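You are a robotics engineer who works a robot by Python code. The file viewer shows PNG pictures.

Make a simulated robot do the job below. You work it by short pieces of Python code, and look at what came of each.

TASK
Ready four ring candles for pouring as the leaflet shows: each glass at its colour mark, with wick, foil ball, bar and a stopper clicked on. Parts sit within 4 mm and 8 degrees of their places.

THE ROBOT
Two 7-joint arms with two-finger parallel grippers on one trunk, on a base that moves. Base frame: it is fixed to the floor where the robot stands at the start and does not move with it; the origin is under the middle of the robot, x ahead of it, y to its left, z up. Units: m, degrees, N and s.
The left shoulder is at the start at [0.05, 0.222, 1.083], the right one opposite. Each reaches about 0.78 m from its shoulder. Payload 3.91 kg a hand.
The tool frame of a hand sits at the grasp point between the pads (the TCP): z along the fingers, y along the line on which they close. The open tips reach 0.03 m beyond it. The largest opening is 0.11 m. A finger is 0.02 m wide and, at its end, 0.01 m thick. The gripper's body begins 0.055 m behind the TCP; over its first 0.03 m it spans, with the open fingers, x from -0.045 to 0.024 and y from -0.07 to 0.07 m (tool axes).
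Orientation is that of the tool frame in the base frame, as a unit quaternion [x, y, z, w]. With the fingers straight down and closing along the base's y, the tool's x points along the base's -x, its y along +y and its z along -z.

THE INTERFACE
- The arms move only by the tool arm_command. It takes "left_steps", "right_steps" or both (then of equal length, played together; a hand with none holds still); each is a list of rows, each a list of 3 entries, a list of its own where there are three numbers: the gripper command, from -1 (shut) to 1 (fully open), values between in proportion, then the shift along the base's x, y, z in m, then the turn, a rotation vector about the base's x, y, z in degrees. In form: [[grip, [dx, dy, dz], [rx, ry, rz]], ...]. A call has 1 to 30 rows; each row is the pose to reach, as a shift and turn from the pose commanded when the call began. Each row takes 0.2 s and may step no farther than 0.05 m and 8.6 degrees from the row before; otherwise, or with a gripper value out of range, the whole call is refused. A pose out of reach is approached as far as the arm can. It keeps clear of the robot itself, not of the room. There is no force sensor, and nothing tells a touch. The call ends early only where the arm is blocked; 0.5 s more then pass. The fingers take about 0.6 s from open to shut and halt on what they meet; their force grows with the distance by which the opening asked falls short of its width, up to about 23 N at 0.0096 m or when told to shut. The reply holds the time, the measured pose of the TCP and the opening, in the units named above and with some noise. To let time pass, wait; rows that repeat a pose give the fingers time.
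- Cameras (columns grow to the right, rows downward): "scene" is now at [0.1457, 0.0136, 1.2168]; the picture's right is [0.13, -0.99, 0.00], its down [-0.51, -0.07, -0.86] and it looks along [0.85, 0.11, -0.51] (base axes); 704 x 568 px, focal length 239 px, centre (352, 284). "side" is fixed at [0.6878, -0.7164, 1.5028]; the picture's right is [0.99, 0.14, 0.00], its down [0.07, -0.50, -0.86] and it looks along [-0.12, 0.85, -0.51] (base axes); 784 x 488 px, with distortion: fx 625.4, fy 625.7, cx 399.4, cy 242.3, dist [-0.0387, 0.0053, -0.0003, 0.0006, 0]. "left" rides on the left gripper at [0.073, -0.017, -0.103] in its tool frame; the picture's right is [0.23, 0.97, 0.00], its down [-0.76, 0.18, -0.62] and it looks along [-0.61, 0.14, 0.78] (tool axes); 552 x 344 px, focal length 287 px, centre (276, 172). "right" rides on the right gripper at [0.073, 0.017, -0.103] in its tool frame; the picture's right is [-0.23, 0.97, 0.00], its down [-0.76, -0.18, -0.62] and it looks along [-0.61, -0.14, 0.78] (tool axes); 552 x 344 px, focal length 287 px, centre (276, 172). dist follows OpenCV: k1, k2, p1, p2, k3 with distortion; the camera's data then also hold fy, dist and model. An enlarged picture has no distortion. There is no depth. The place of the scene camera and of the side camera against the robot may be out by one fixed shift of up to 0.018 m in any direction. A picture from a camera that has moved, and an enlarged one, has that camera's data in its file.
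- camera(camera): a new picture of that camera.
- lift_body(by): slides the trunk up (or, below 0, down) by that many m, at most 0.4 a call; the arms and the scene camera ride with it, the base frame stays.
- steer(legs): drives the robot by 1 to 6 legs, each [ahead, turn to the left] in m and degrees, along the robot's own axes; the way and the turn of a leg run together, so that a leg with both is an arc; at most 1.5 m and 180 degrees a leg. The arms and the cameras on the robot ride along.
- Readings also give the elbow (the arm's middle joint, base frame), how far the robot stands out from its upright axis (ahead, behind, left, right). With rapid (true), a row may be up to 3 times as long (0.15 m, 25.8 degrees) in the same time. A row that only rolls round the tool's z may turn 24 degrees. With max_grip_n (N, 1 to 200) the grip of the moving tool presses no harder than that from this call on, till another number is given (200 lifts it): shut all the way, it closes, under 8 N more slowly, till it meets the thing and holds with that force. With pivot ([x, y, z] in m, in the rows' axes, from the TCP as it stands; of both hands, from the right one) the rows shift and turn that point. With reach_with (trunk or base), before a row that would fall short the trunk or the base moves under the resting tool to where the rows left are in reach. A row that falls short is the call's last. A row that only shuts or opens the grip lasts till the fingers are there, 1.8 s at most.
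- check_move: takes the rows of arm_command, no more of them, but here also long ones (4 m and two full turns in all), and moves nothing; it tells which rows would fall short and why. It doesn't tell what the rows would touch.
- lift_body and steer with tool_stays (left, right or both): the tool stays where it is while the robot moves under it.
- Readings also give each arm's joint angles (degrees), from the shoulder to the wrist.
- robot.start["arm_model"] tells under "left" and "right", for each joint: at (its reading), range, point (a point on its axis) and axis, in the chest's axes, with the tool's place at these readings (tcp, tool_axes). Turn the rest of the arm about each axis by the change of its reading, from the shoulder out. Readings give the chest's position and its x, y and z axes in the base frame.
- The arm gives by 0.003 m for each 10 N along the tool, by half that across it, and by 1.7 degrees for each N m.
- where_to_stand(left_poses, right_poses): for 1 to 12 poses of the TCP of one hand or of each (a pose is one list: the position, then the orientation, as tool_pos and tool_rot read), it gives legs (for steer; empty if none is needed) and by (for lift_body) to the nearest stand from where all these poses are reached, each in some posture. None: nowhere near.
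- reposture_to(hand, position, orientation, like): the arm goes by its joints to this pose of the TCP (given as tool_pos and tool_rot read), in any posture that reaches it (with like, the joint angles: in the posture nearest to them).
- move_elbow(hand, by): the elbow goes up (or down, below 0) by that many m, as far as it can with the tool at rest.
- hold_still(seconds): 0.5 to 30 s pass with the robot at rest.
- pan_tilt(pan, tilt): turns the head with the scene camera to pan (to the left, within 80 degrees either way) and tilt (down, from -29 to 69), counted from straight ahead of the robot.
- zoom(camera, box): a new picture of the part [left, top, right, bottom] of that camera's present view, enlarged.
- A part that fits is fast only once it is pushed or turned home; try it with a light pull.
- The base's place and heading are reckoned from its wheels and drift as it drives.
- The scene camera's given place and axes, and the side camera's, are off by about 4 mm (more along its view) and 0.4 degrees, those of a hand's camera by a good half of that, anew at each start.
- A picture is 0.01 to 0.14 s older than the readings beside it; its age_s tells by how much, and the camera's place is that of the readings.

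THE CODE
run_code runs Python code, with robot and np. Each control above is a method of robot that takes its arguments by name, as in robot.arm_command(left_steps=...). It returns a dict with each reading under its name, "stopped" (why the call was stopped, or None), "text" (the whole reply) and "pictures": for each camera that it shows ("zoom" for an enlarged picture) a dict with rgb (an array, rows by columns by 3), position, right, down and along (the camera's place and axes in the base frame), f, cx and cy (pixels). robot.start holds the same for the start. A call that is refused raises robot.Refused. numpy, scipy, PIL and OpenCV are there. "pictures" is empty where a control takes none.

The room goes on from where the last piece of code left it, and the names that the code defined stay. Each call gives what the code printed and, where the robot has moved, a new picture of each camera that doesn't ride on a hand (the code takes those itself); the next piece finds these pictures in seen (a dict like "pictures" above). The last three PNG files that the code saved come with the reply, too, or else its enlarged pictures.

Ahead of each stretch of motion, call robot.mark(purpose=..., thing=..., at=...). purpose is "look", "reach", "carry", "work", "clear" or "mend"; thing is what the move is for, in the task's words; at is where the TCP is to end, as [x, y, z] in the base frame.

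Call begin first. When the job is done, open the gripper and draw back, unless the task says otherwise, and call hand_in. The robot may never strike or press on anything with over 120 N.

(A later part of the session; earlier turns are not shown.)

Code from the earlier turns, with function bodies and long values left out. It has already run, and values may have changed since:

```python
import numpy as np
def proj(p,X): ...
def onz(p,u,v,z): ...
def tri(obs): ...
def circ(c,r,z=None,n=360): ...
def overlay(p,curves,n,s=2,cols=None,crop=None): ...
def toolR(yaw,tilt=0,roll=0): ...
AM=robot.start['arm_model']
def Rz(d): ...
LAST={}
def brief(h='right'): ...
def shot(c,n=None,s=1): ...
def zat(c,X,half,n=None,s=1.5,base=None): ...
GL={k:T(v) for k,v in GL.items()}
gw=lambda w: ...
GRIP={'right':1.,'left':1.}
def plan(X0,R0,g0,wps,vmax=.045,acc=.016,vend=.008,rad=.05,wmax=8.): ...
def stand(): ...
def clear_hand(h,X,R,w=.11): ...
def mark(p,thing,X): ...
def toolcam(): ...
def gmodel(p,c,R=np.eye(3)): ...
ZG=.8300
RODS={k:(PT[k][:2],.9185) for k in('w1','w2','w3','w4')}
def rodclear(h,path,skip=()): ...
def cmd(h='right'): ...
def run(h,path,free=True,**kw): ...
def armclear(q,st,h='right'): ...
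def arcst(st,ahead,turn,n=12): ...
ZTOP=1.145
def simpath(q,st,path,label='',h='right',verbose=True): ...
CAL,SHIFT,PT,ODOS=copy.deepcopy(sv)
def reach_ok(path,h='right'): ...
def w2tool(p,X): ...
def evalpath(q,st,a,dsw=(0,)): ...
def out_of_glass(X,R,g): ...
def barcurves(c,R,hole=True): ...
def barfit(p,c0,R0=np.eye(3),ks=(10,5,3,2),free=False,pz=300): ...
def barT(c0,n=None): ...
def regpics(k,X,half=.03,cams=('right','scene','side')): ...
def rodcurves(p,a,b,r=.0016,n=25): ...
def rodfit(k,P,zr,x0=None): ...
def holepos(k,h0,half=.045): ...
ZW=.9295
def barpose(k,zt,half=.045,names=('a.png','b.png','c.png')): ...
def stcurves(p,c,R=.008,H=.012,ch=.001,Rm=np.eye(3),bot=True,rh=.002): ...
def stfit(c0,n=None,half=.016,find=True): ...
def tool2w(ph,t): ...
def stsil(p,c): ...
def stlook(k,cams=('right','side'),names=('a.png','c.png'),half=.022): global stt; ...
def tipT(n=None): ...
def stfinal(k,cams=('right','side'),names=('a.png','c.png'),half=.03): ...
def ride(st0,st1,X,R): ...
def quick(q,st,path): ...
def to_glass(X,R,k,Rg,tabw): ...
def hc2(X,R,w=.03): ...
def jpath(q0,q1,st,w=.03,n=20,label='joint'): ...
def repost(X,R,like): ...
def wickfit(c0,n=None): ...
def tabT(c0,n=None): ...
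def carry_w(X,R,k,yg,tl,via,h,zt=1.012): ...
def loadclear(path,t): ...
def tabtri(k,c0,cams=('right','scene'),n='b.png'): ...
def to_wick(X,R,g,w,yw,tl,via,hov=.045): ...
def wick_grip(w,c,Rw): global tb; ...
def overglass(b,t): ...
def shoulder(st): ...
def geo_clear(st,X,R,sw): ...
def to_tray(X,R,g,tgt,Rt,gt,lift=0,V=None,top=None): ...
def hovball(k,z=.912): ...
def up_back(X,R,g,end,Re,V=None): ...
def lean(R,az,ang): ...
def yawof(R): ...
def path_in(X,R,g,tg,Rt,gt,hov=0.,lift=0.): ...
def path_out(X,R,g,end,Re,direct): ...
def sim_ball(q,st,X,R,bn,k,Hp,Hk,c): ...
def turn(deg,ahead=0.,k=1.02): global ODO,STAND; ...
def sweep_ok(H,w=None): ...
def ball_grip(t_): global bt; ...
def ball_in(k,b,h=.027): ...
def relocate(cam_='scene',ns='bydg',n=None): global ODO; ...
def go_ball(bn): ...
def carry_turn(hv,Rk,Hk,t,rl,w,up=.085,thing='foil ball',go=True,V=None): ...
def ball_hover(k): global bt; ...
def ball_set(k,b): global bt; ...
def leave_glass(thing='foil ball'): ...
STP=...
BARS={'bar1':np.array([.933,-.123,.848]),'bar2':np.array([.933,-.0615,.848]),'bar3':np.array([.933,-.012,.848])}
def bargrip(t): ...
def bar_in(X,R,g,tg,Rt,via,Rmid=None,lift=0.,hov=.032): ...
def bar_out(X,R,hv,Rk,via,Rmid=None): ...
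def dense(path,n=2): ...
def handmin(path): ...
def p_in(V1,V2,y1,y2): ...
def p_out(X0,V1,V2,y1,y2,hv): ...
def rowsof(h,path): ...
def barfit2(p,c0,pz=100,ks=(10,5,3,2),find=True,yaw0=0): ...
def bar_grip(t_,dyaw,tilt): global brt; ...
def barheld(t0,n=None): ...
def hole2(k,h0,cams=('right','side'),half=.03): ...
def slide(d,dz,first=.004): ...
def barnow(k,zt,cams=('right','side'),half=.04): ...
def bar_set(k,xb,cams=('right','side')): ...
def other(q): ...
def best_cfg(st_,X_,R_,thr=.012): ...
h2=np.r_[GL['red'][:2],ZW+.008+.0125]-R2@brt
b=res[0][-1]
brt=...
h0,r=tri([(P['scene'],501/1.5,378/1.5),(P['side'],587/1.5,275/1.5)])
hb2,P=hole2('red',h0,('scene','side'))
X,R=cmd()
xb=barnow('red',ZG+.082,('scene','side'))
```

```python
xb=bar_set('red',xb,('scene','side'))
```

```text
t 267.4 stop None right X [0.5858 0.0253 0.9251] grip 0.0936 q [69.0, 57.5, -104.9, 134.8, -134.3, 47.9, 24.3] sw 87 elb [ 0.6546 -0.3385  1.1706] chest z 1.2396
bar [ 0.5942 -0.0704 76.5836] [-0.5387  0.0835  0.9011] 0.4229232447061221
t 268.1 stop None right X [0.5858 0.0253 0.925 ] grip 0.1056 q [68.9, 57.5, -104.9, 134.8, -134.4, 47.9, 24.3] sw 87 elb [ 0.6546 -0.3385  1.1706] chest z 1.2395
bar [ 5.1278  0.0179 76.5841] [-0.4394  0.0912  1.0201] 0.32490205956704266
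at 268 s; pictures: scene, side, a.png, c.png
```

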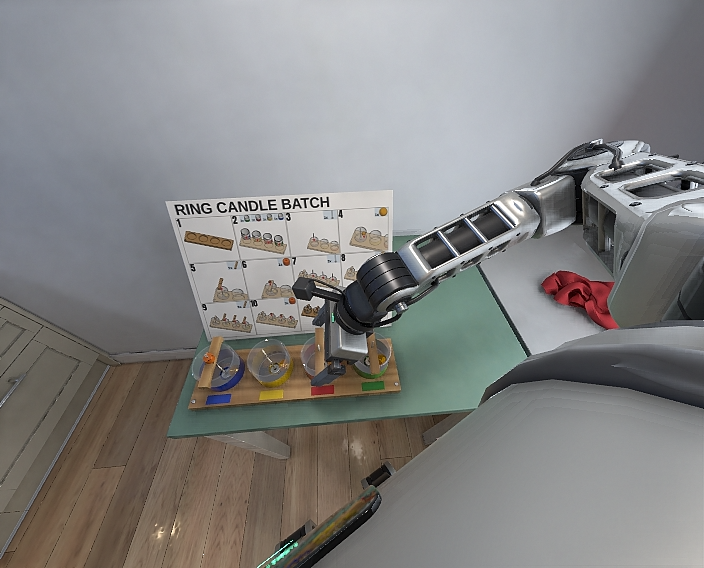

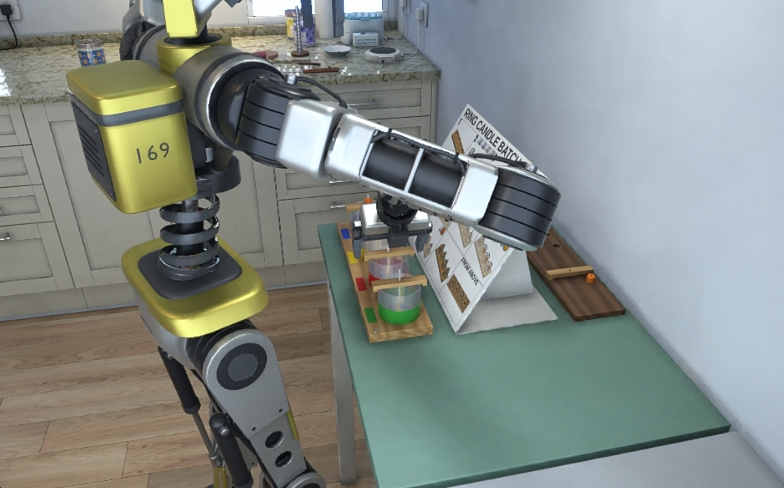

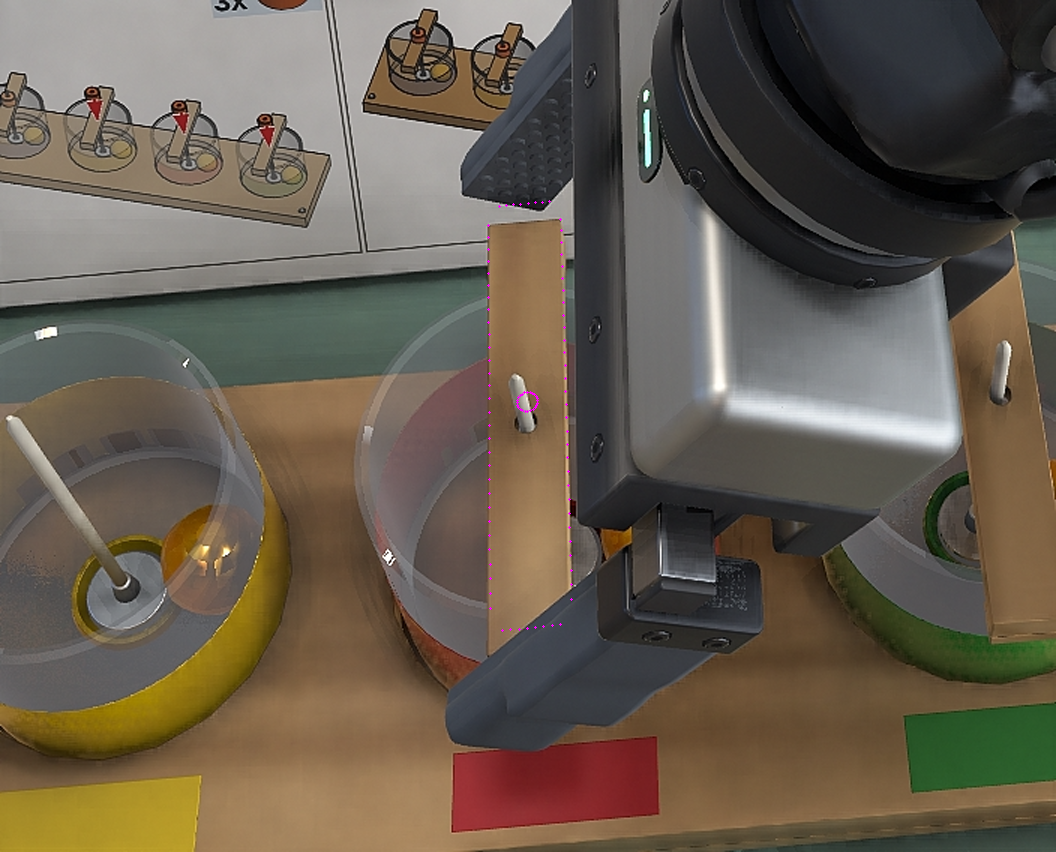

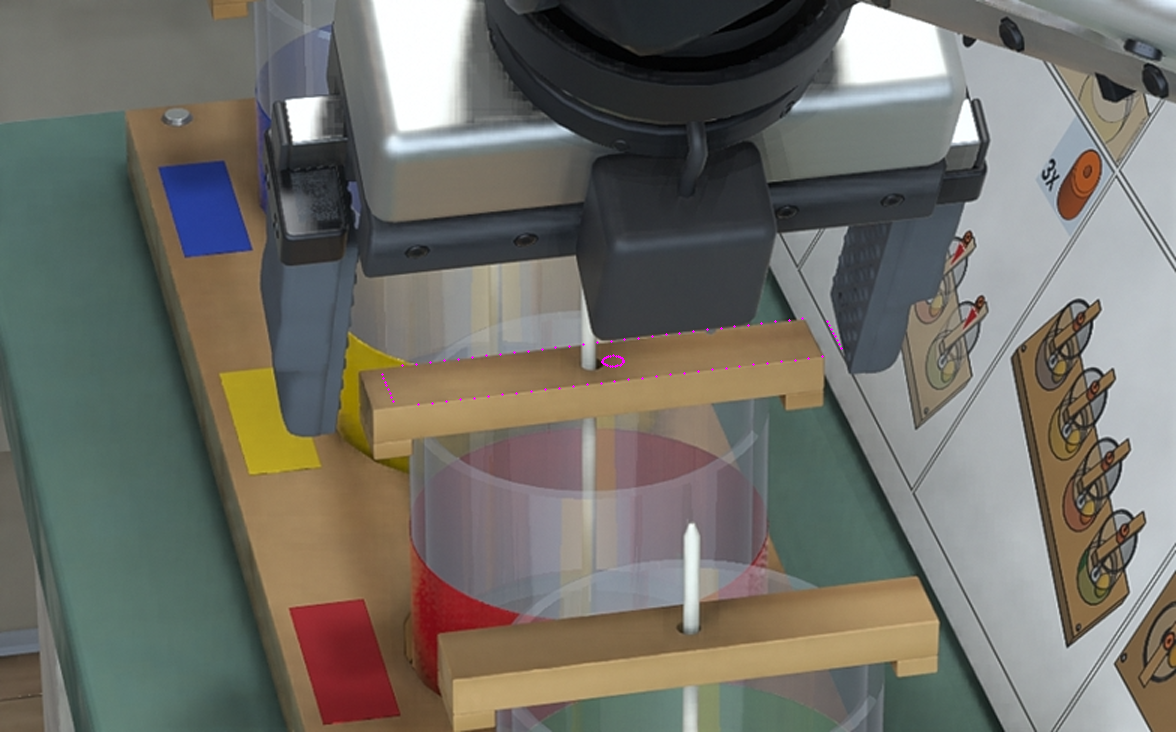

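```python
import inspect
print(ZTOP, BARS, STP, GL, RODS, stand(), LAST['right_joint angles'], AM['right']['range'])
```

```text
1.145 {'bar1': array([ 0.9332, -0.1228,  0.848 ]), 'bar2': array([ 0.9352, -0.0635,  0.848 ]), 'bar3': array([ 0.9333, -0.0122,  0.848 ])} {'st2': array([0.9116, 0.1451, 0.8464]), 'st3': array([0.9115, 0.195 , 0.8461]), 'stx': array([ 0.964 , -0.0385,  0.848 ])} {'green': array([ 0.5852, -0.0626,  0.8301]), 'red': array([0.5861, 0.0347, 0.8301]), 'blue': array([0.5851, 0.2298, 0.8301]), 'yellow': array([0.5861, 0.1327, 0.83  ])} {'blue': (array([0.5851, 0.2298]), 0.929), 'yellow': (array([0.5861, 0.1327]), 0.9295), 'red': (array([0.5861, 0.0347]), 0.9295), 'green': (array([ 0.5852, -0.0626]), 0.9295)} (np.float64(0.26480439506152553), np.float64(-0.011154429451932929), np.float64(25.217974618381437), np.float64(1.2390315068901725)) [68.9, 57.5, -104.9, 134.8, -134.4, 47.9, 24.3] [[-66.0, 170.0], [-23.0, 147.0], [-147.0, 147.0], [2.0, 144.0], [-164.0, 164.0], [-115.0, 115.0], [-172.0, 172.0]]
at 268 s; pictures: none, as the robot has not moved
```

```python
shot('scene','a.png',1.5); shot('side','b.png',1.5); shot('right','c.png',2)
```

```text
at 268 s; pictures: a.png, b.png, c.png
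```

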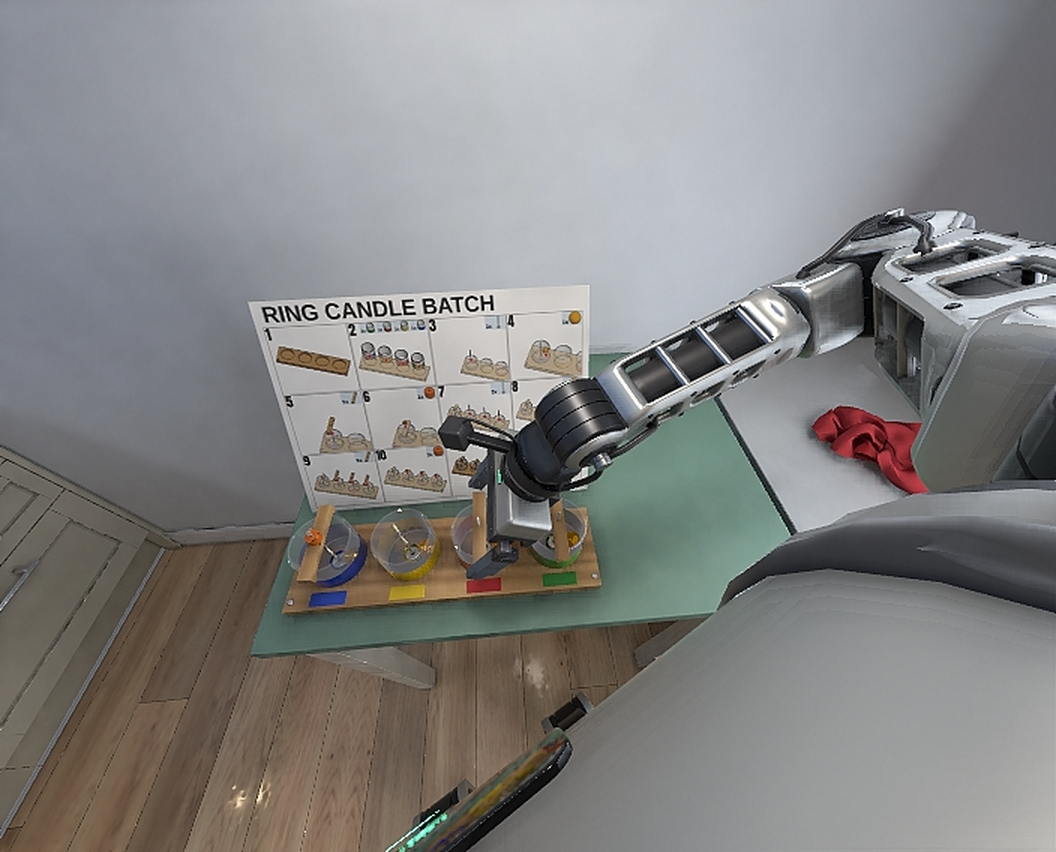

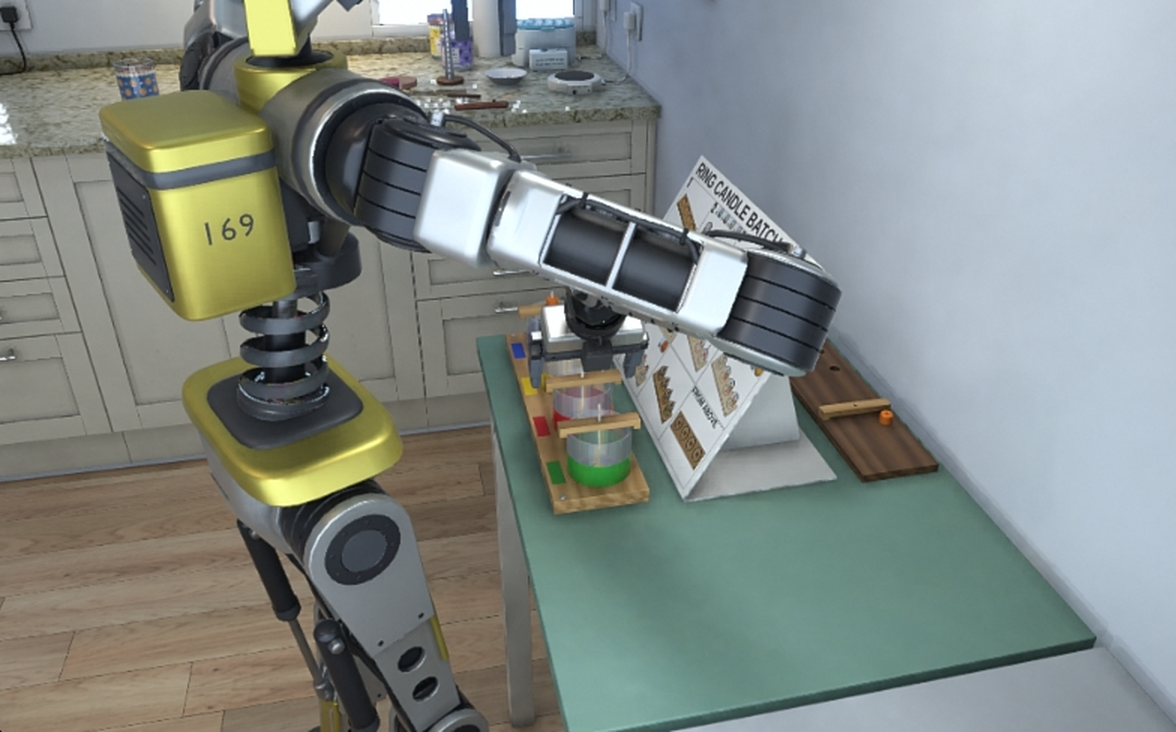

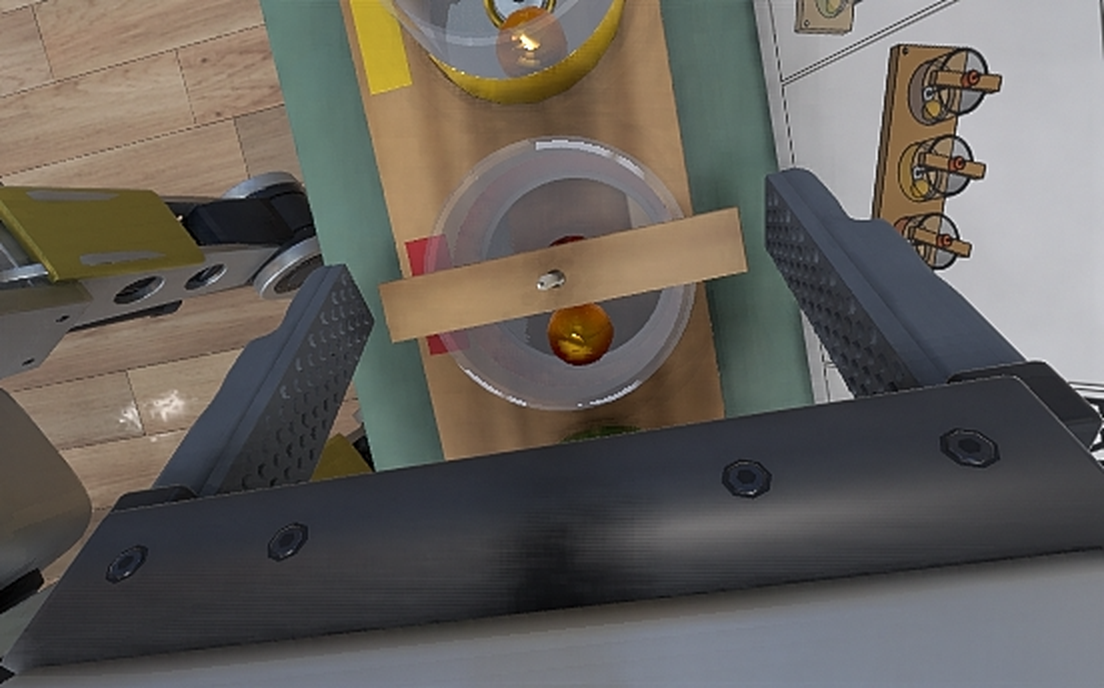

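```python
st=stand(); print(st)
for H in (25,30,36,40,44,50,55):
    s=(st[0],st[1],H,st[3]); print('H',H)
    for tl in (0,-15,-30,-40):
        R=toolR(-90,tl); X=BARS['bar3']-R@bargrip(tl)
        Xy=GL['yellow']+[0,0,.0763]-R@bargrip(tl); Xh=np.r_[GL['yellow'][:2],ZW+.0205]-R@bargrip(tl)
        print('  tilt',tl,'hand',np.round(clear_hand('right',X,R,.11),3),best_cfg(s,X,R),' || yellow',best_cfg(s,Xh,R), rodclear('right',[(Xy,R,1.)],('yellow',)))
```

```text
(np.float64(0.26480439506152553), np.float64(-0.011154429451932929), np.float64(25.217974618381437), np.float64(1.2390315068901725))
H 25
  tilt 0 hand [0.067 0.017]   || yellow F1 185@50 25-80 [ 112.    5. -128.] {'blue': np.float64(0.084), 'red': np.float64(0.071), 'green': np.float64(0.157)}
  tilt -15 hand [0.067 0.017] F1 -27@35 - [  83.   20. -145.]  || yellow F1 183@50 30-80 [ 113.   12. -132.] {'blue': np.float64(0.099), 'red': np.float64(0.05), 'green': np.float64(0.136)}
  tilt -30 hand [0.074 0.017] F1 -18@80 - [ 69.  31. -94.]  || yellow F1 174@50 40-80 [ 112.   19. -137.] {'blue': np.float64(0.096), 'red': np.float64(0.031), 'green': np.float64(0.114)}
  tilt -40 hand [0.085 0.017] F1   3@80 - [ 66.  32. -92.]  || yellow F1 160@55 55-80 [ 107.   26. -138.] {'blue': np.float64(0.098), 'red': np.float64(0.016), 'green': np.float64(0.09)}
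H 30
  tilt 0 hand [0.067 0.017] F1 -17@40 - [  84.   23. -140.]  || yellow F1 185@50 30-80 [ 113.   10. -130.] {'blue': np.float64(0.084), 'red': np.float64(0.071), 'green': np.float64(0.157)}
  tilt -15 hand [0.067 0.017] F1 -15@40 - [  87.   31. -141.]  || yellow F1 183@45 35-80 [ 118.   14. -138.] {'blue': np.float64(0.099), 'red': np.float64(0.05), 'green': np.float64(0.136)}
  tilt -30 hand [0.074 0.017] F1  -8@80 - [ 67.  43. -91.]  || yellow F1 174@45 45-80 [ 116.   20. -143.] {'blue': np.float64(0.096), 'red': np.float64(0.031), 'green': np.float64(0.114)}
  tilt -40 hand [0.085 0.017] F1  15@80 70-80 [ 63.  44. -88.]  || yellow F1 147@60 60-80 [ 104.   35. -136.] {'blue': np.float64(0.098), 'red': np.float64(0.016), 'green': np.float64(0.09)}
H 36
  tilt 0 hand [0.067 0.017] F1  -3@40 - [  89.   34. -142.]  || yellow F1 185@45 35-80 [ 117.   13. -136.] {'blue': np.float64(0.084), 'red': np.float64(0.071), 'green': np.float64(0.157)}
  tilt -15 hand [0.067 0.017] F1  -4@40 - [  91.   42. -143.]  || yellow F1 183@45 40-80 [ 119.   20. -141.] {'blue': np.float64(0.099), 'red': np.float64(0.05), 'green': np.float64(0.136)}
  tilt -30 hand [0.074 0.017] F1  -1@80 - [ 62.  54. -86.]  || yellow F1 166@50 50-80 [ 115.   30. -144.] {'blue': np.float64(0.096), 'red': np.float64(0.031), 'green': np.float64(0.114)}
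  tilt -40 hand [0.085 0.017] F1  21@80 50-80 [ 57.  55. -81.]  || yellow F1 131@65 65-80 [ 101.   45. -135.] {'blue': np.float64(0.098), 'red': np.float64(0.016), 'green': np.float64(0.09)}
H 40
  tilt 0 hand [0.067 0.017] F1   3@40 - [  92.   41. -144.]  || yellow F1 185@40 40-80 [ 121.   14. -142.] {'blue': np.float64(0.084), 'red': np.float64(0.071), 'green': np.float64(0.157)}
  tilt -15 hand [0.067 0.017] F1  -2@45 - [  91.   50. -139.]  || yellow F1 181@45 45-80 [ 121.   24. -144.] {'blue': np.float64(0.099), 'red': np.float64(0.05), 'green': np.float64(0.136)}
  tilt -30 hand [0.074 0.017] F1   2@80 - [ 57.  61. -80.]  || yellow F1 156@55 55-80 [ 113.   38. -143.] {'blue': np.float64(0.096), 'red': np.float64(0.031), 'green': np.float64(0.114)}
  tilt -40 hand [0.085 0.017] F1  24@80 45-80 [ 50.  62. -74.]  || yellow F1 118@70 70-80 [  97.   54. -132.] {'blue': np.float64(0.098), 'red': np.float64(0.016), 'green': np.float64(0.09)}
H 44
  tilt 0 hand [0.067 0.017] F1   6@45 - [  92.   50. -140.]  || yellow F1 185@40 40-80 [ 123.   18. -145.] {'blue': np.float64(0.084), 'red': np.float64(0.071), 'green': np.float64(0.157)}
  tilt -15 hand [0.067 0.017] F1   3@45 - [  93.   57. -142.]  || yellow F1 173@50 50-80 [ 119.   32. -143.] {'blue': np.float64(0.099), 'red': np.float64(0.05), 'green': np.float64(0.136)}
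  tilt -30 hand [0.074 0.017] F1   4@80 - [ 48.  67. -71.]  || yellow F1 144@60 60-80 [ 111.   46. -142.] | F2 159@50 50-50 [-62. 142.  29.] {'blue': np.float64(0.096), 'red': np.float64(0.031), 'green': np.float64(0.114)}
  tilt -40 hand [0.085 0.017] F1  25@80 40-80 [ 39.  67. -63.]  || yellow  {'blue': np.float64(0.098), 'red': np.float64(0.016), 'green': np.float64(0.09)}
H 50
  tilt 0 hand [0.067 0.017] F1  12@45 45-45 [  97.   60. -144.]  || yellow F1 175@50 50-80 [ 119.   31. -142.] {'blue': np.float64(0.084), 'red': np.float64(0.071), 'green': np.float64(0.157)}
  tilt -15 hand [0.067 0.017] F1   3@50 - [  94.   69. -138.]  || yellow F1 162@55 55-80 [ 119.   42. -145.] | F2 170@50 50-55 [-58. 142.  31.] {'blue': np.float64(0.099), 'red': np.float64(0.05), 'green': np.float64(0.136)}
  tilt -30 hand [0.074 0.017] F1   5@45 - [  92.   72. -142.]  || yellow  {'blue': np.float64(0.096), 'red': np.float64(0.031), 'green': np.float64(0.114)}
  tilt -40 hand [0.085 0.017] F1  25@80 40-80 [ 13.  72. -36.]  || yellow  {'blue': np.float64(0.098), 'red': np.float64(0.016), 'green': np.float64(0.09)}
H 55
  tilt 0 hand [0.067 0.017] F1  12@50 50-50 [  97.   70. -141.]  || yellow F1 165@55 55-80 [ 119.   40. -142.] | F2 172@50 50-55 [-58. 144.  34.] {'blue': np.float64(0.084), 'red': np.float64(0.071), 'green': np.float64(0.157)}
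  tilt -15 hand [0.067 0.017] F1   6@50 - [ 100.   77. -144.]  || yellow  {'blue': np.float64(0.099), 'red': np.float64(0.05), 'green': np.float64(0.136)}
  tilt -30 hand [0.074 0.017] F1   5@50 - [  86.   83. -131.]  || yellow  {'blue': np.float64(0.096), 'red': np.float64(0.031), 'green': np.float64(0.114)}
  tilt -40 hand [0.085 0.017] F1  24@80 40-80 [-14.  73.  -8.]  || yellow  {'blue': np.float64(0.098), 'red': np.float64(0.016), 'green': np.float64(0.09)}
at 268 s; pictures: none, as the robot has not moved
```

```python
import time
st=stand(); q=np.array(LAST['right_joint angles']); X,R=cmd(); g=GRIP['right']; print(X,g)
R3=toolR(-90,-40); X3=BARS['bar3']-R3@bargrip(-40); print(X3)
for tl,up,dv in((-30,.065,0),(-15,.07,0),(0,.075,0),(-15,.08,-.0)):
    a=plan(X,R,g,[(X+[0,0,.03],R,None,.02),(X+[0,dv,up],toolR(-90,tl),None)])
    q1,cl,lim=simpath(q,st,a,'lift%d'%tl); print(rodclear('right',a))
    for H in (34,36):
        m=[]
        for s in arcst(st,0,H-st[2],8):
            Xr,Rr=ride(st,s,*a[-1][:2]); m.append([*clear_hand('right',Xr,Rr,.106),*armclear(q1,s)[:2],min(rodclear('right',[(Xr,Rr,g)]).values())])
        print('   ',H,np.round(np.min(m,0),3),Xr,armclear(q1,s)[2])
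t0=time.time(); print(quick(q,st,a),time.time()-t0)
print({k:np.round(v,3) for k,v in PT.items() if k[0]=='l'})
```

```text
[0.5868 0.0257 0.9251] 0.9272727272727272
[ 0.9333 -0.0235  0.866 ]
lift-30    n4 arm 0.151(r0) 0.295 hand 0.051 0.363 lim 3(J4 r3) sing 30 err 0.000 sw 87..88 end 88 [  79.   60. -100.  141. -121.   54.   23.]
{'blue': np.float64(0.187), 'yellow': np.float64(0.098), 'red': np.float64(0.051), 'green': np.float64(0.039)}
    34 [0.077 0.361 0.137 0.248 0.06 ] [0.5774 0.0745 0.9901] [ 0.7038 -0.2812  1.2023]
    36 [0.077 0.361 0.128 0.239 0.056] [0.5743 0.0853 0.9901] [ 0.7129 -0.2658  1.2023]
lift-15    n5 arm 0.152(r0) 0.268 hand 0.052 0.363 lim 6(J4 r1) sing 32 err 0.000 sw 87..88 end 88 [  85.   49. -100.  136. -109.   70.   25.]
{'blue': np.float64(0.187), 'yellow': np.float64(0.098), 'red': np.float64(0.051), 'green': np.float64(0.041)}
    34 [0.08  0.363 0.117 0.23  0.062] [0.5774 0.0745 0.9951] [ 0.7223 -0.2252  1.2166]
    36 [0.08  0.363 0.105 0.223 0.058] [0.5743 0.0853 0.9951] [ 0.7295 -0.2091  1.2166]
lift0      n7 arm 0.145(r6) 0.253 hand 0.052 0.363 lim 6(J4 r1) sing 32 err 0.000 sw 86..88 end 86 [  89.   38. -100.  129.  -97.   82.   27.]
{'blue': np.float64(0.187), 'yellow': np.float64(0.098), 'red': np.float64(0.051), 'green': np.float64(0.042)}
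    34 [0.083 0.363 0.101 0.223 0.066] [0.5774 0.0745 1.0001] [ 0.7287 -0.1681  1.2303]
    36 [0.083 0.364 0.095 0.218 0.063] [0.5743 0.0853 1.0001] [ 0.7339 -0.1518  1.2303]
lift-15    n5 arm 0.152(r0) 0.268 hand 0.052 0.363 lim 6(J4 r1) sing 32 err 0.000 sw 87..88 end 88 [  86.   49.  -99.  137. -106.   70.   25.]
{'blue': np.float64(0.187), 'yellow': np.float64(0.098), 'red': np.float64(0.051), 'green': np.float64(0.041)}
    34 [0.084 0.363 0.121 0.229 0.068] [0.5774 0.0745 1.0051] [ 0.7226 -0.2256  1.2221]
    36 [0.085 0.363 0.11  0.222 0.066] [0.5743 0.0853 1.0051] [ 0.7298 -0.2095  1.2221]
(array([  86.2244,   48.9782,  -98.6234,  136.8869, -106.483 ,   70.3513,   25.2677]), np.float64(0.15235599169946826), np.float64(0.05236608571427742), np.float64(5.886835906641608), np.float64(1.4279612049521584e-10)) 0.03655219078063965
{'lBL': array([0.663, 0.293, 0.828]), 'lBR': array([ 0.669, -0.125,  0.828]), 'lTL': array([0.81 , 0.293, 1.087]), 'lTR': array([ 0.817, -0.123,  1.087])}
at 268 s; pictures: none, as the robot has not moved
```

```python
a_l=plan(X,R,g,[(X+[0,0,.03],R,None,.02),(X+[0,0,.075],toolR(-90,-20),None)])
q1,_,_=simpath(q,st,a_l,'lift'); st2=(st[0],st[1],36.,st[3]); Xs,Rs=ride(st,st2,*a_l[-1][:2]); hv3=X3+[0,0,.032]
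def p3(x,Xs,Rs,g0):
    return plan(Xs,Rs,g0,[(x[0:3],lean(toolR(x[3]*200,x[4]*200),0,x[5]*200),None,.1),(x[6:9],lean(toolR(x[9]*200,x[10]*200),0,x[11]*200),1.,.08),(hv3+[0,x[12],x[13]],R3,None,.03),(hv3,R3,None)],vend=.006)
def cost3(x,Xs,Rs,q1,st2,g0):
    try: a=p3(x,Xs,Rs,g0)
    except Exception: return 9,None
    qe,ac,hc,lim,err=quick(q1,st2,a); hl=min(clear_hand('right',X_,R_,.11)[0] for X_,R_,_ in dense(a)); rc=min(rodclear('right',a[:8]).values())
    zmin=min(X_[2] for X_,_,_ in a)
    c=len(a)*.01+10*max(0,.028-ac)+10*max(0,.035-hl)+10*max(0,.017-hc)+.03*max(0,8-lim)+50*err+10*max(0,.03-rc)+10*max(0,hv3[2]-zmin)
    return c,(len(a),ac,hl,hc,lim,err,rc,qe)
def search(f,x0,sig,n=250,seed=0):
    rs=np.random.RandomState(seed); b=f(x0); xb=x0
    for i in range(n):
        x=xb+rs.randn(len(x0))*sig*(rs.rand(len(x0))<.4)*(1-.7*i/n); c=f(x)
        if c[0]<b[0]: b,xb=c,x
    return xb,b
res=[]
for x0 in (np.array([.70,-.0,1.13,-.45,-.1,0, .90,-.06,1.10,-.45,-.17,0, 0,.05]),np.array([.68,-.14,1.06,-.45,-.05,0, .90,-.19,.98,-.45,-.15,0, -.02,.02])):
    xb,b=search(lambda x:cost3(x,Xs,Rs,q1,st2,g),x0,.025,n=150); res.append((xb,b)); print(np.round(xb,3),b)
```

```text
lift       n5 arm 0.151(r0) 0.275 hand 0.051 0.363 lim 5(J4 r3) sing 32 err 0.000 sw 87..88 end 88 [  84.   53.  -99.  139. -111.   65.   24.]
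[ 0.71   0.119  1.174 -0.491 -0.067 -0.074  0.929 -0.063  1.185 -0.474 -0.273  0.002 -0.012  0.003] (np.float64(0.2628503545754533), (19, np.float64(0.023254929801575654), np.float64(0.03540624317415625), np.float64(0.016722858137568908), np.float64(7.245728535533743), np.float64(1.8006582240344833e-09), np.float64(0.078), array([ 63.6966,  59.2746, -88.3508,  56.5095, -44.9814,  50.2461, -81.9822])))
[ 0.776 -0.108  1.192 -0.42  -0.     0.02   0.918 -0.232  1.022 -0.404 -0.237  0.04  -0.093  0.057] (np.float64(0.36713451719263684), (21, np.float64(0.02196151167458036), np.float64(0.03487397398673607), np.float64(0.016722858137568908), np.float64(4.9094179319495765), np.float64(9.862799548332141e-09), np.float64(0.077), array([  77.7729,   57.7676, -114.6533,   56.5035,  -25.1254,   45.7973,  -90.4954])))
at 268 s; pictures: none, as the robot has not moved
```

```python
x3=res[0][0]
mark('clear','bar',a_l[-1][0])
if reach_ok(a_l) and run('right',a_l):
    brief()
    if sweep_ok(36):
        mark('reach','bar',hv3); turn(36-stand()[2]); relocate(n='b.png'); print(stand()); brief()
zat('side',np.array([.586,.03,.9]),.08,'c.png')
```

```text
t 269.5 stop None right X [0.5855 0.0249 0.9995] grip 0.1056 q [83.4, 53.0, -99.0, 139.0, -111.6, 65.4, 24.7] sw 88 elb [ 0.6778 -0.3127  1.213 ] chest z 1.2424
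sweep [0.083 0.363 0.119 0.226 0.061]
turned 10.399999999999999 None stand [ 0.2657 -0.0116 35.826   1.2418]
{'b': 0.26, 'y': 0.52, 'd': 0.13, 'g': 0.14}
{'b': 0.09, 'y': 0.5, 'd': 0.17, 'g': 0.13}
odo [ 6.4704 -4.6665 -0.511  24.8304] rms 0.21978697758565177 stand [ 0.2654 -0.0122 35.7918  1.2418]
(np.float64(0.2654285950174335), np.float64(-0.012161408887883626), np.float64(35.791824758074654), np.float64(1.2417890204738524))
t 270.8 stop None right X [0.5745 0.0822 1.0009] grip 0.1056 q [83.4, 52.9, -99.0, 138.8, -111.6, 65.3, 24.6] sw 88 elb [ 0.725  -0.2318  1.216 ] chest z 1.2423
at 271 s; pictures: scene, side, b.png, c.png
```

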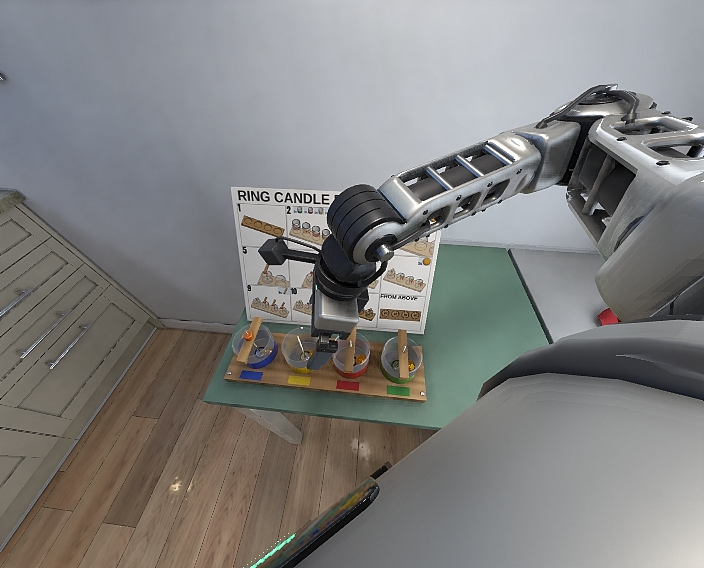

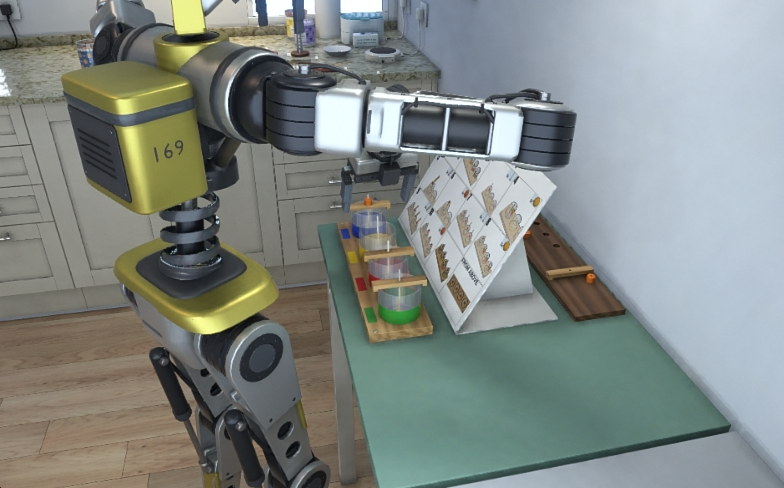

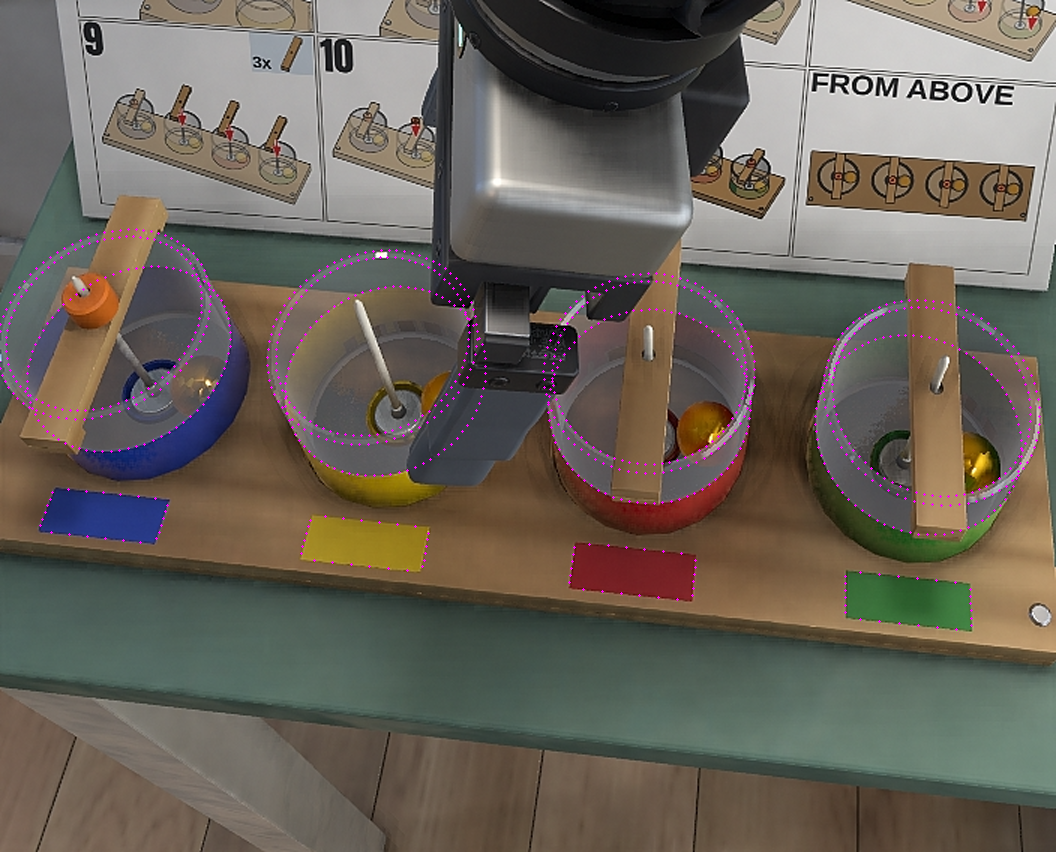

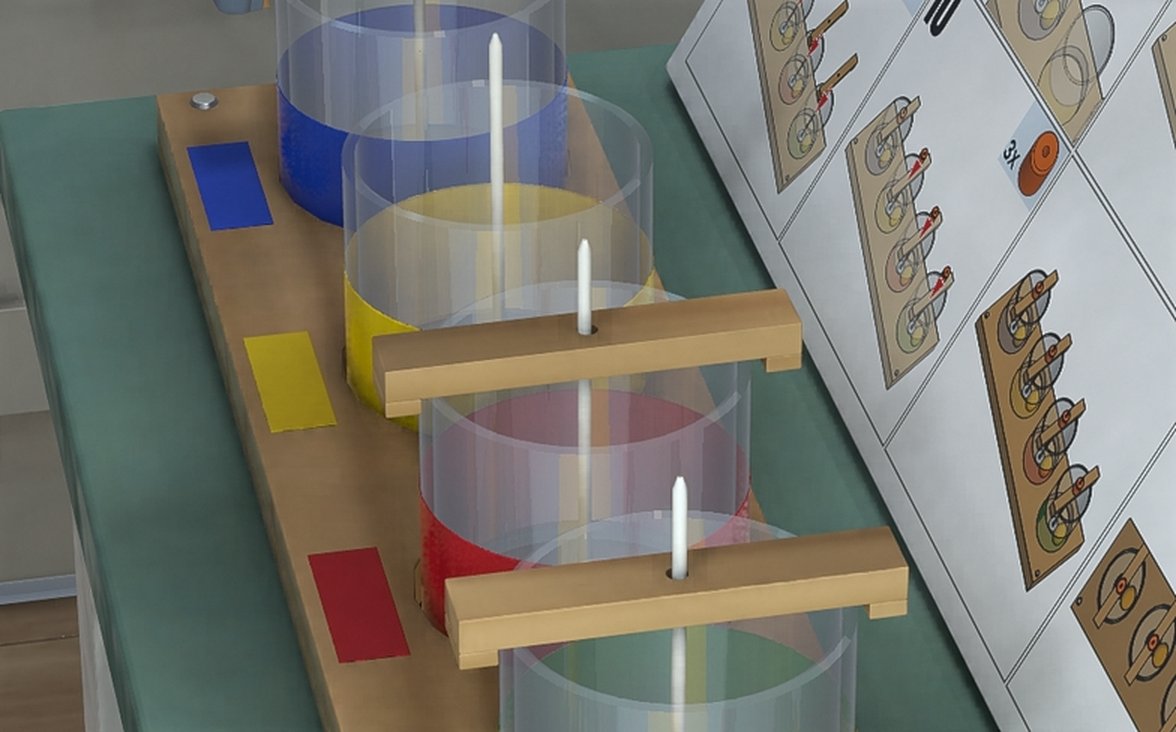

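```python
st=stand(); q=np.array(LAST['right_joint angles']); X,R=cmd(); g=GRIP['right']
x3,b=search(lambda x:cost3(x,X,R,q,st,g),x3,.015,n=200,seed=1); print(np.round(x3,3),b)
a=p3(x3,X,R,g)
for X_,R_,g_ in a: print(np.round(X_,3),round(yawof(R_)),np.round(R_[:,2],2),np.round(clear_hand('right',X_,R_,.11),3))
simpath(q,st,a,'in'); print(np.round(evalpath(q,st,a,(-6,-3,0,3,6)),3)); print(reach_ok(a))
q2=simpath(q,st,a,verbose=False)[0]; simpath(q2,st,plan(hv3,R3,1.,[(X3,R3,None)]),'down')
```

```text
[ 0.706  0.147  1.171 -0.464 -0.026 -0.087  0.932 -0.067  1.182 -0.481 -0.28   0.002 -0.008  0.009] (np.float64(0.2554361820176477), (20, np.float64(0.02324182784941197), np.float64(0.03505198262089758), np.float64(0.016722858137568908), np.float64(7.830567934894162), np.float64(1.598685624711104e-09), np.float64(0.078), array([ 62.8902,  58.6073, -87.2238,  56.0369, -45.7402,  50.3372, -81.8851])))
[0.585 0.087 1.014] -81 [-0.08  0.32 -0.94] [0.088 0.353]
[0.604 0.097 1.04 ] -84 [-0.11  0.28 -0.95] [0.083 0.331]
[0.631 0.11  1.073] -87 [-0.16  0.22 -0.96] [0.077 0.301]
[0.657 0.122 1.107] -90 [-0.21  0.17 -0.96] [0.07 0.27]
[0.689 0.127 1.138] -93 [-0.26  0.12 -0.96] [0.059 0.231]
[0.724 0.117 1.161] -95 [-0.27  0.15 -0.95] [0.041 0.195]
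[0.758 0.097 1.172] -96 [-0.21  0.27 -0.94] [0.038 0.167]
[0.788 0.07  1.175] -97 [-0.16  0.39 -0.91] [0.053 0.142]
[0.818 0.041 1.176] -97 [-0.1   0.51 -0.85] [0.077 0.119]
[0.847 0.013 1.178] -97 [-0.04  0.62 -0.79] [0.073 0.096]
[ 0.877 -0.015  1.179] -97 [ 0.02  0.71 -0.7 ] [0.065 0.072]
[ 0.906 -0.042  1.172] -96 [ 0.07  0.79 -0.61] [0.062 0.044]
[ 0.928 -0.058  1.14 ] -95 [ 0.08  0.81 -0.58] [0.052 0.022]
[ 0.933 -0.056  1.096] -94 [ 0.07  0.78 -0.62] [0.041 0.018]
[ 0.933 -0.05   1.051] -93 [ 0.05  0.75 -0.66] [0.036 0.017]
[ 0.933 -0.044  1.007] -92 [ 0.03  0.72 -0.7 ] [0.037 0.017]
[ 0.933 -0.039  0.963] -91 [ 0.02  0.68 -0.73] [0.045 0.017]
[ 0.933 -0.034  0.93 ] -90 [ 0.01  0.66 -0.75] [0.062 0.017]
[ 0.933 -0.03   0.907] -90 [-0.    0.64 -0.77] [0.069 0.017]
[ 0.933 -0.023  0.898] -90 [-0.    0.64 -0.77] [0.071 0.017]
in         n20 arm 0.023(r19) 0.044 hand 0.036 0.017 lim 8(J4 r0) sing 10 err 0.000 sw 78..100 end 78 [ 63.  59. -87.  56. -46.  50. -82.]
[[ 0.023  9.355  7.832  0.    71.971 68.048 58.511]
 [ 0.023  9.412  7.832  0.    74.824 65.525 58.614]
 [ 0.023  9.547  7.831  0.    77.918 62.777 58.604]
 [ 0.023  9.776  7.829  0.    81.249 59.84  58.452]
 [ 0.023 10.122  7.828  0.    84.837 56.743 58.126]]
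True
down       n3 arm 0.021(r2) 0.044 hand 0.075 0.017 lim 48(J4 r2) sing 33 err 0.000 sw 77..78 end 77 [ 59.  55. -86.  50. -43.  50. -87.]
at 271 s; pictures: scene, side
```

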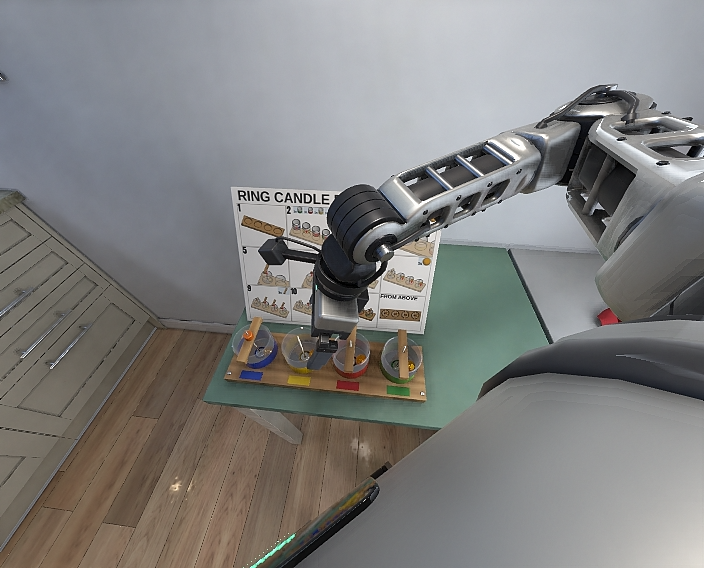

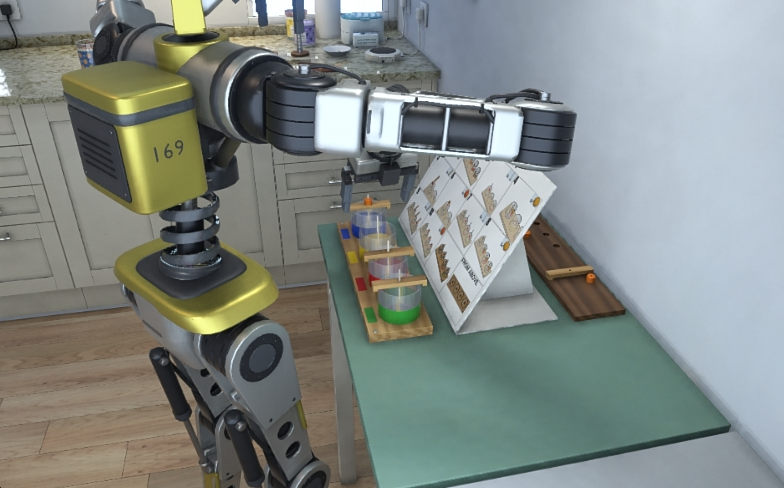

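```python
x3[6]=.926; a=p3(x3,X,R,g); print(cost3(x3,X,R,q,st,g))
mark('reach','bar',X3)
if reach_ok(a) and run('right',a):
    brief(); print(armclear(LAST['right_joint angles'],stand()))
    p=zat('right',BARS['bar3'],.045); cb,yb,e=barfit2(p,BARS['bar3']); t_=w2tool(p,cb); print(cb,yb,e,t_,yawof(toolcam()[1])); overlay(p,barcurves(cb,Rz(yb)),'a.png',2)
    zat('side',np.array([.88,-.06,.97]),.16,'c.png')
```

```text
(np.float64(0.2794310603019374), (20, np.float64(0.0232314716946423), np.float64(0.03260585258059978), np.float64(0.016722858137568908), np.float64(7.832239880455006), np.float64(1.616873946734434e-09), np.float64(0.078), array([ 63.1441,  58.6131, -87.6944,  56.0368, -45.4091,  50.2397, -82.0094])))
t 275.3 stop None right X [ 0.9325 -0.0239  0.8972] grip 0.1099 q [61.0, 58.7, -84.1, 56.3, -47.9, 50.7, -81.4] sw 80 elb [ 0.7039 -0.2732  1.1606] chest z 1.2433
(np.float64(0.02369826792378698), np.float64(0.044627564089548974), array([ 0.7013, -0.2727,  1.1614]))
[ 0.9344 -0.0133  0.8465] 0.2712911008423284 0.23761760987486705 [-0.0263  0.0019  0.044 ] -89.68572191801572
at 275 s; pictures: scene, side, a.png, c.png
```

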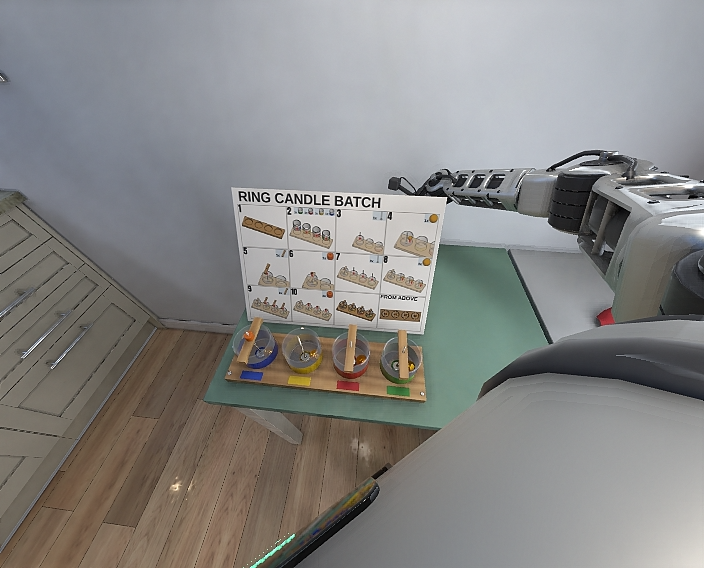

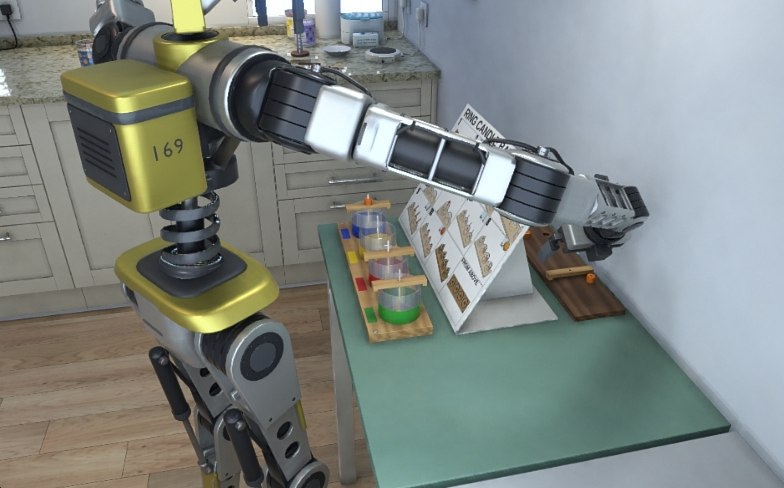

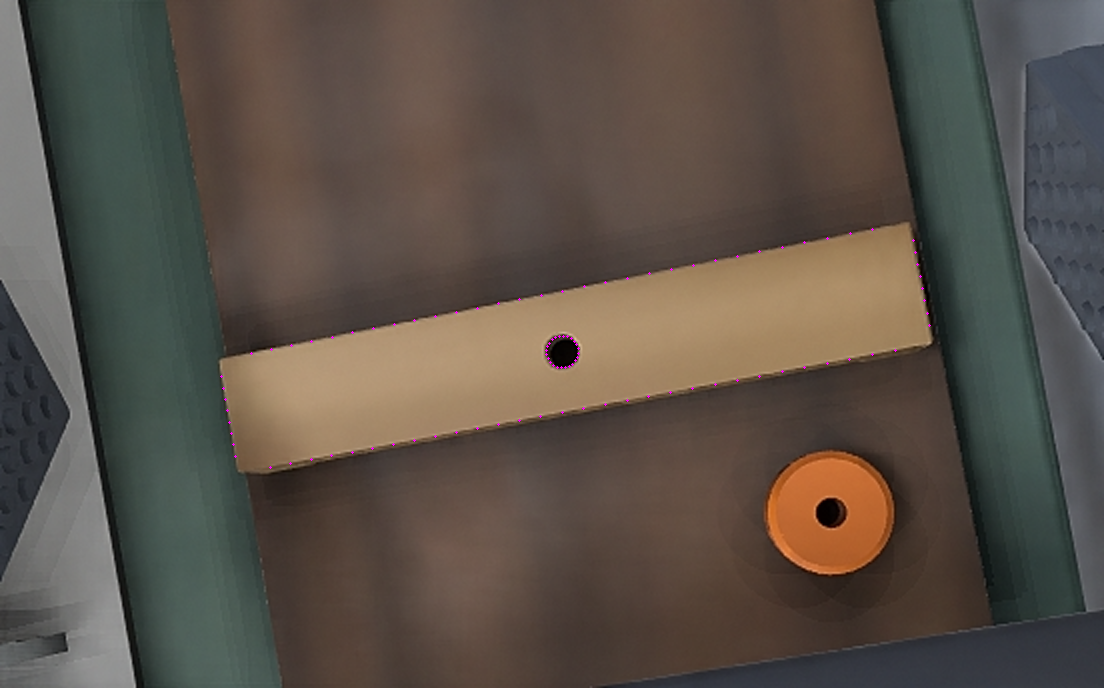

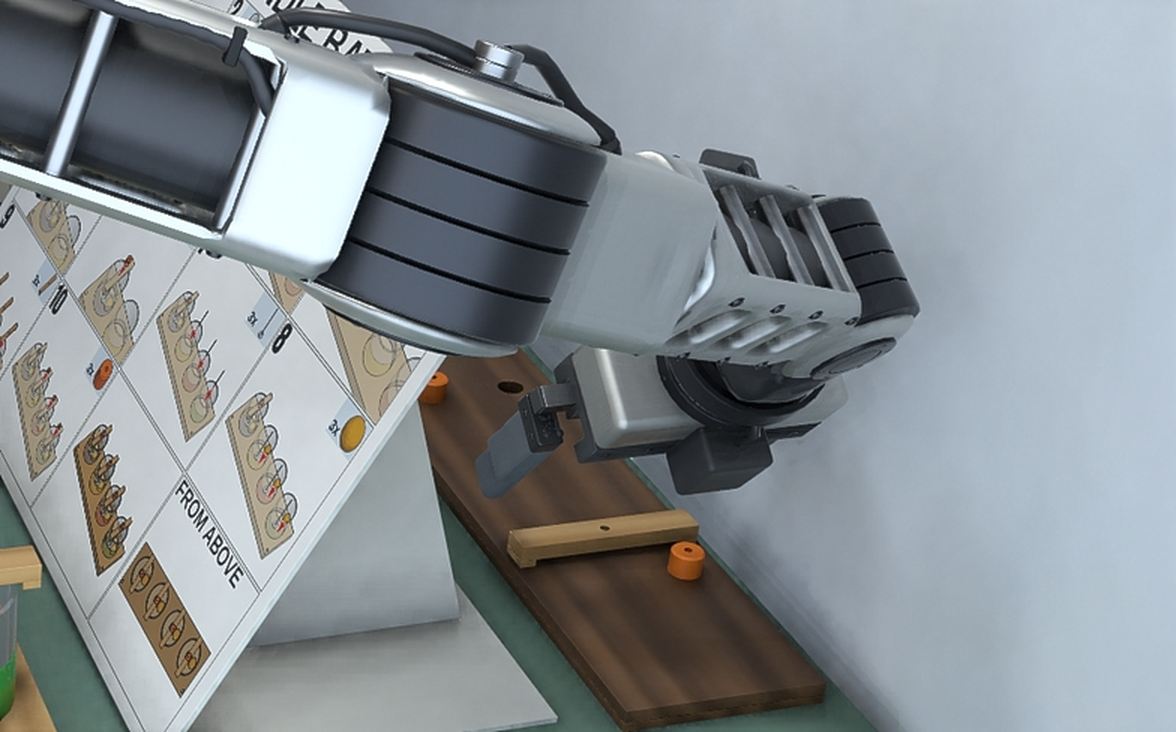

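```python
xs_,ts_,e_=stfit(STP['stx'],'b.png'); print('stx',xs_,e_, xs_-cb)
dy=yb-(yawof(toolcam()[1])+90); print(dy)
ok=bar_grip(t_,dy if abs(dy)>.5 else 0,-40); print(ok); print(armclear(LAST['right_joint angles'],stand()))
```

```text
stx [ 0.9649 -0.0401  0.8447] 0.2468081859111228 [ 0.0306 -0.0267 -0.0017]
-0.042986981141955705
down       n4 arm 0.023(r3) 0.042 hand 0.074 0.015 lim 47(J4 r3) sing 32 err 0.000 sw 79..79 end 79 [ 57.  54. -83.  49. -45.  51. -87.]
bar in tool [-0.003   0.0002  0.0206] [-0.0029  0.      0.021 ] 0.2727871279380483 -89.63758591011077 0.2580445276162528
t 277.8 stop None right X [ 0.9346 -0.0266  0.8653] grip 0.0939 q [57.0, 54.3, -82.2, 48.4, -45.3, 51.3, -87.4] sw 79 elb [ 0.7015 -0.2551  1.1404] chest z 1.2433
held [-0.0032  0.0001  0.0209] yaw 0.3 roll 0.2 e 0.25
True
(np.float64(0.02320834068162872), np.float64(0.04194783066176992), array([ 0.701 , -0.2558,  1.1417]))
at 278 s; pictures: scene, side, b.png, a.png
```

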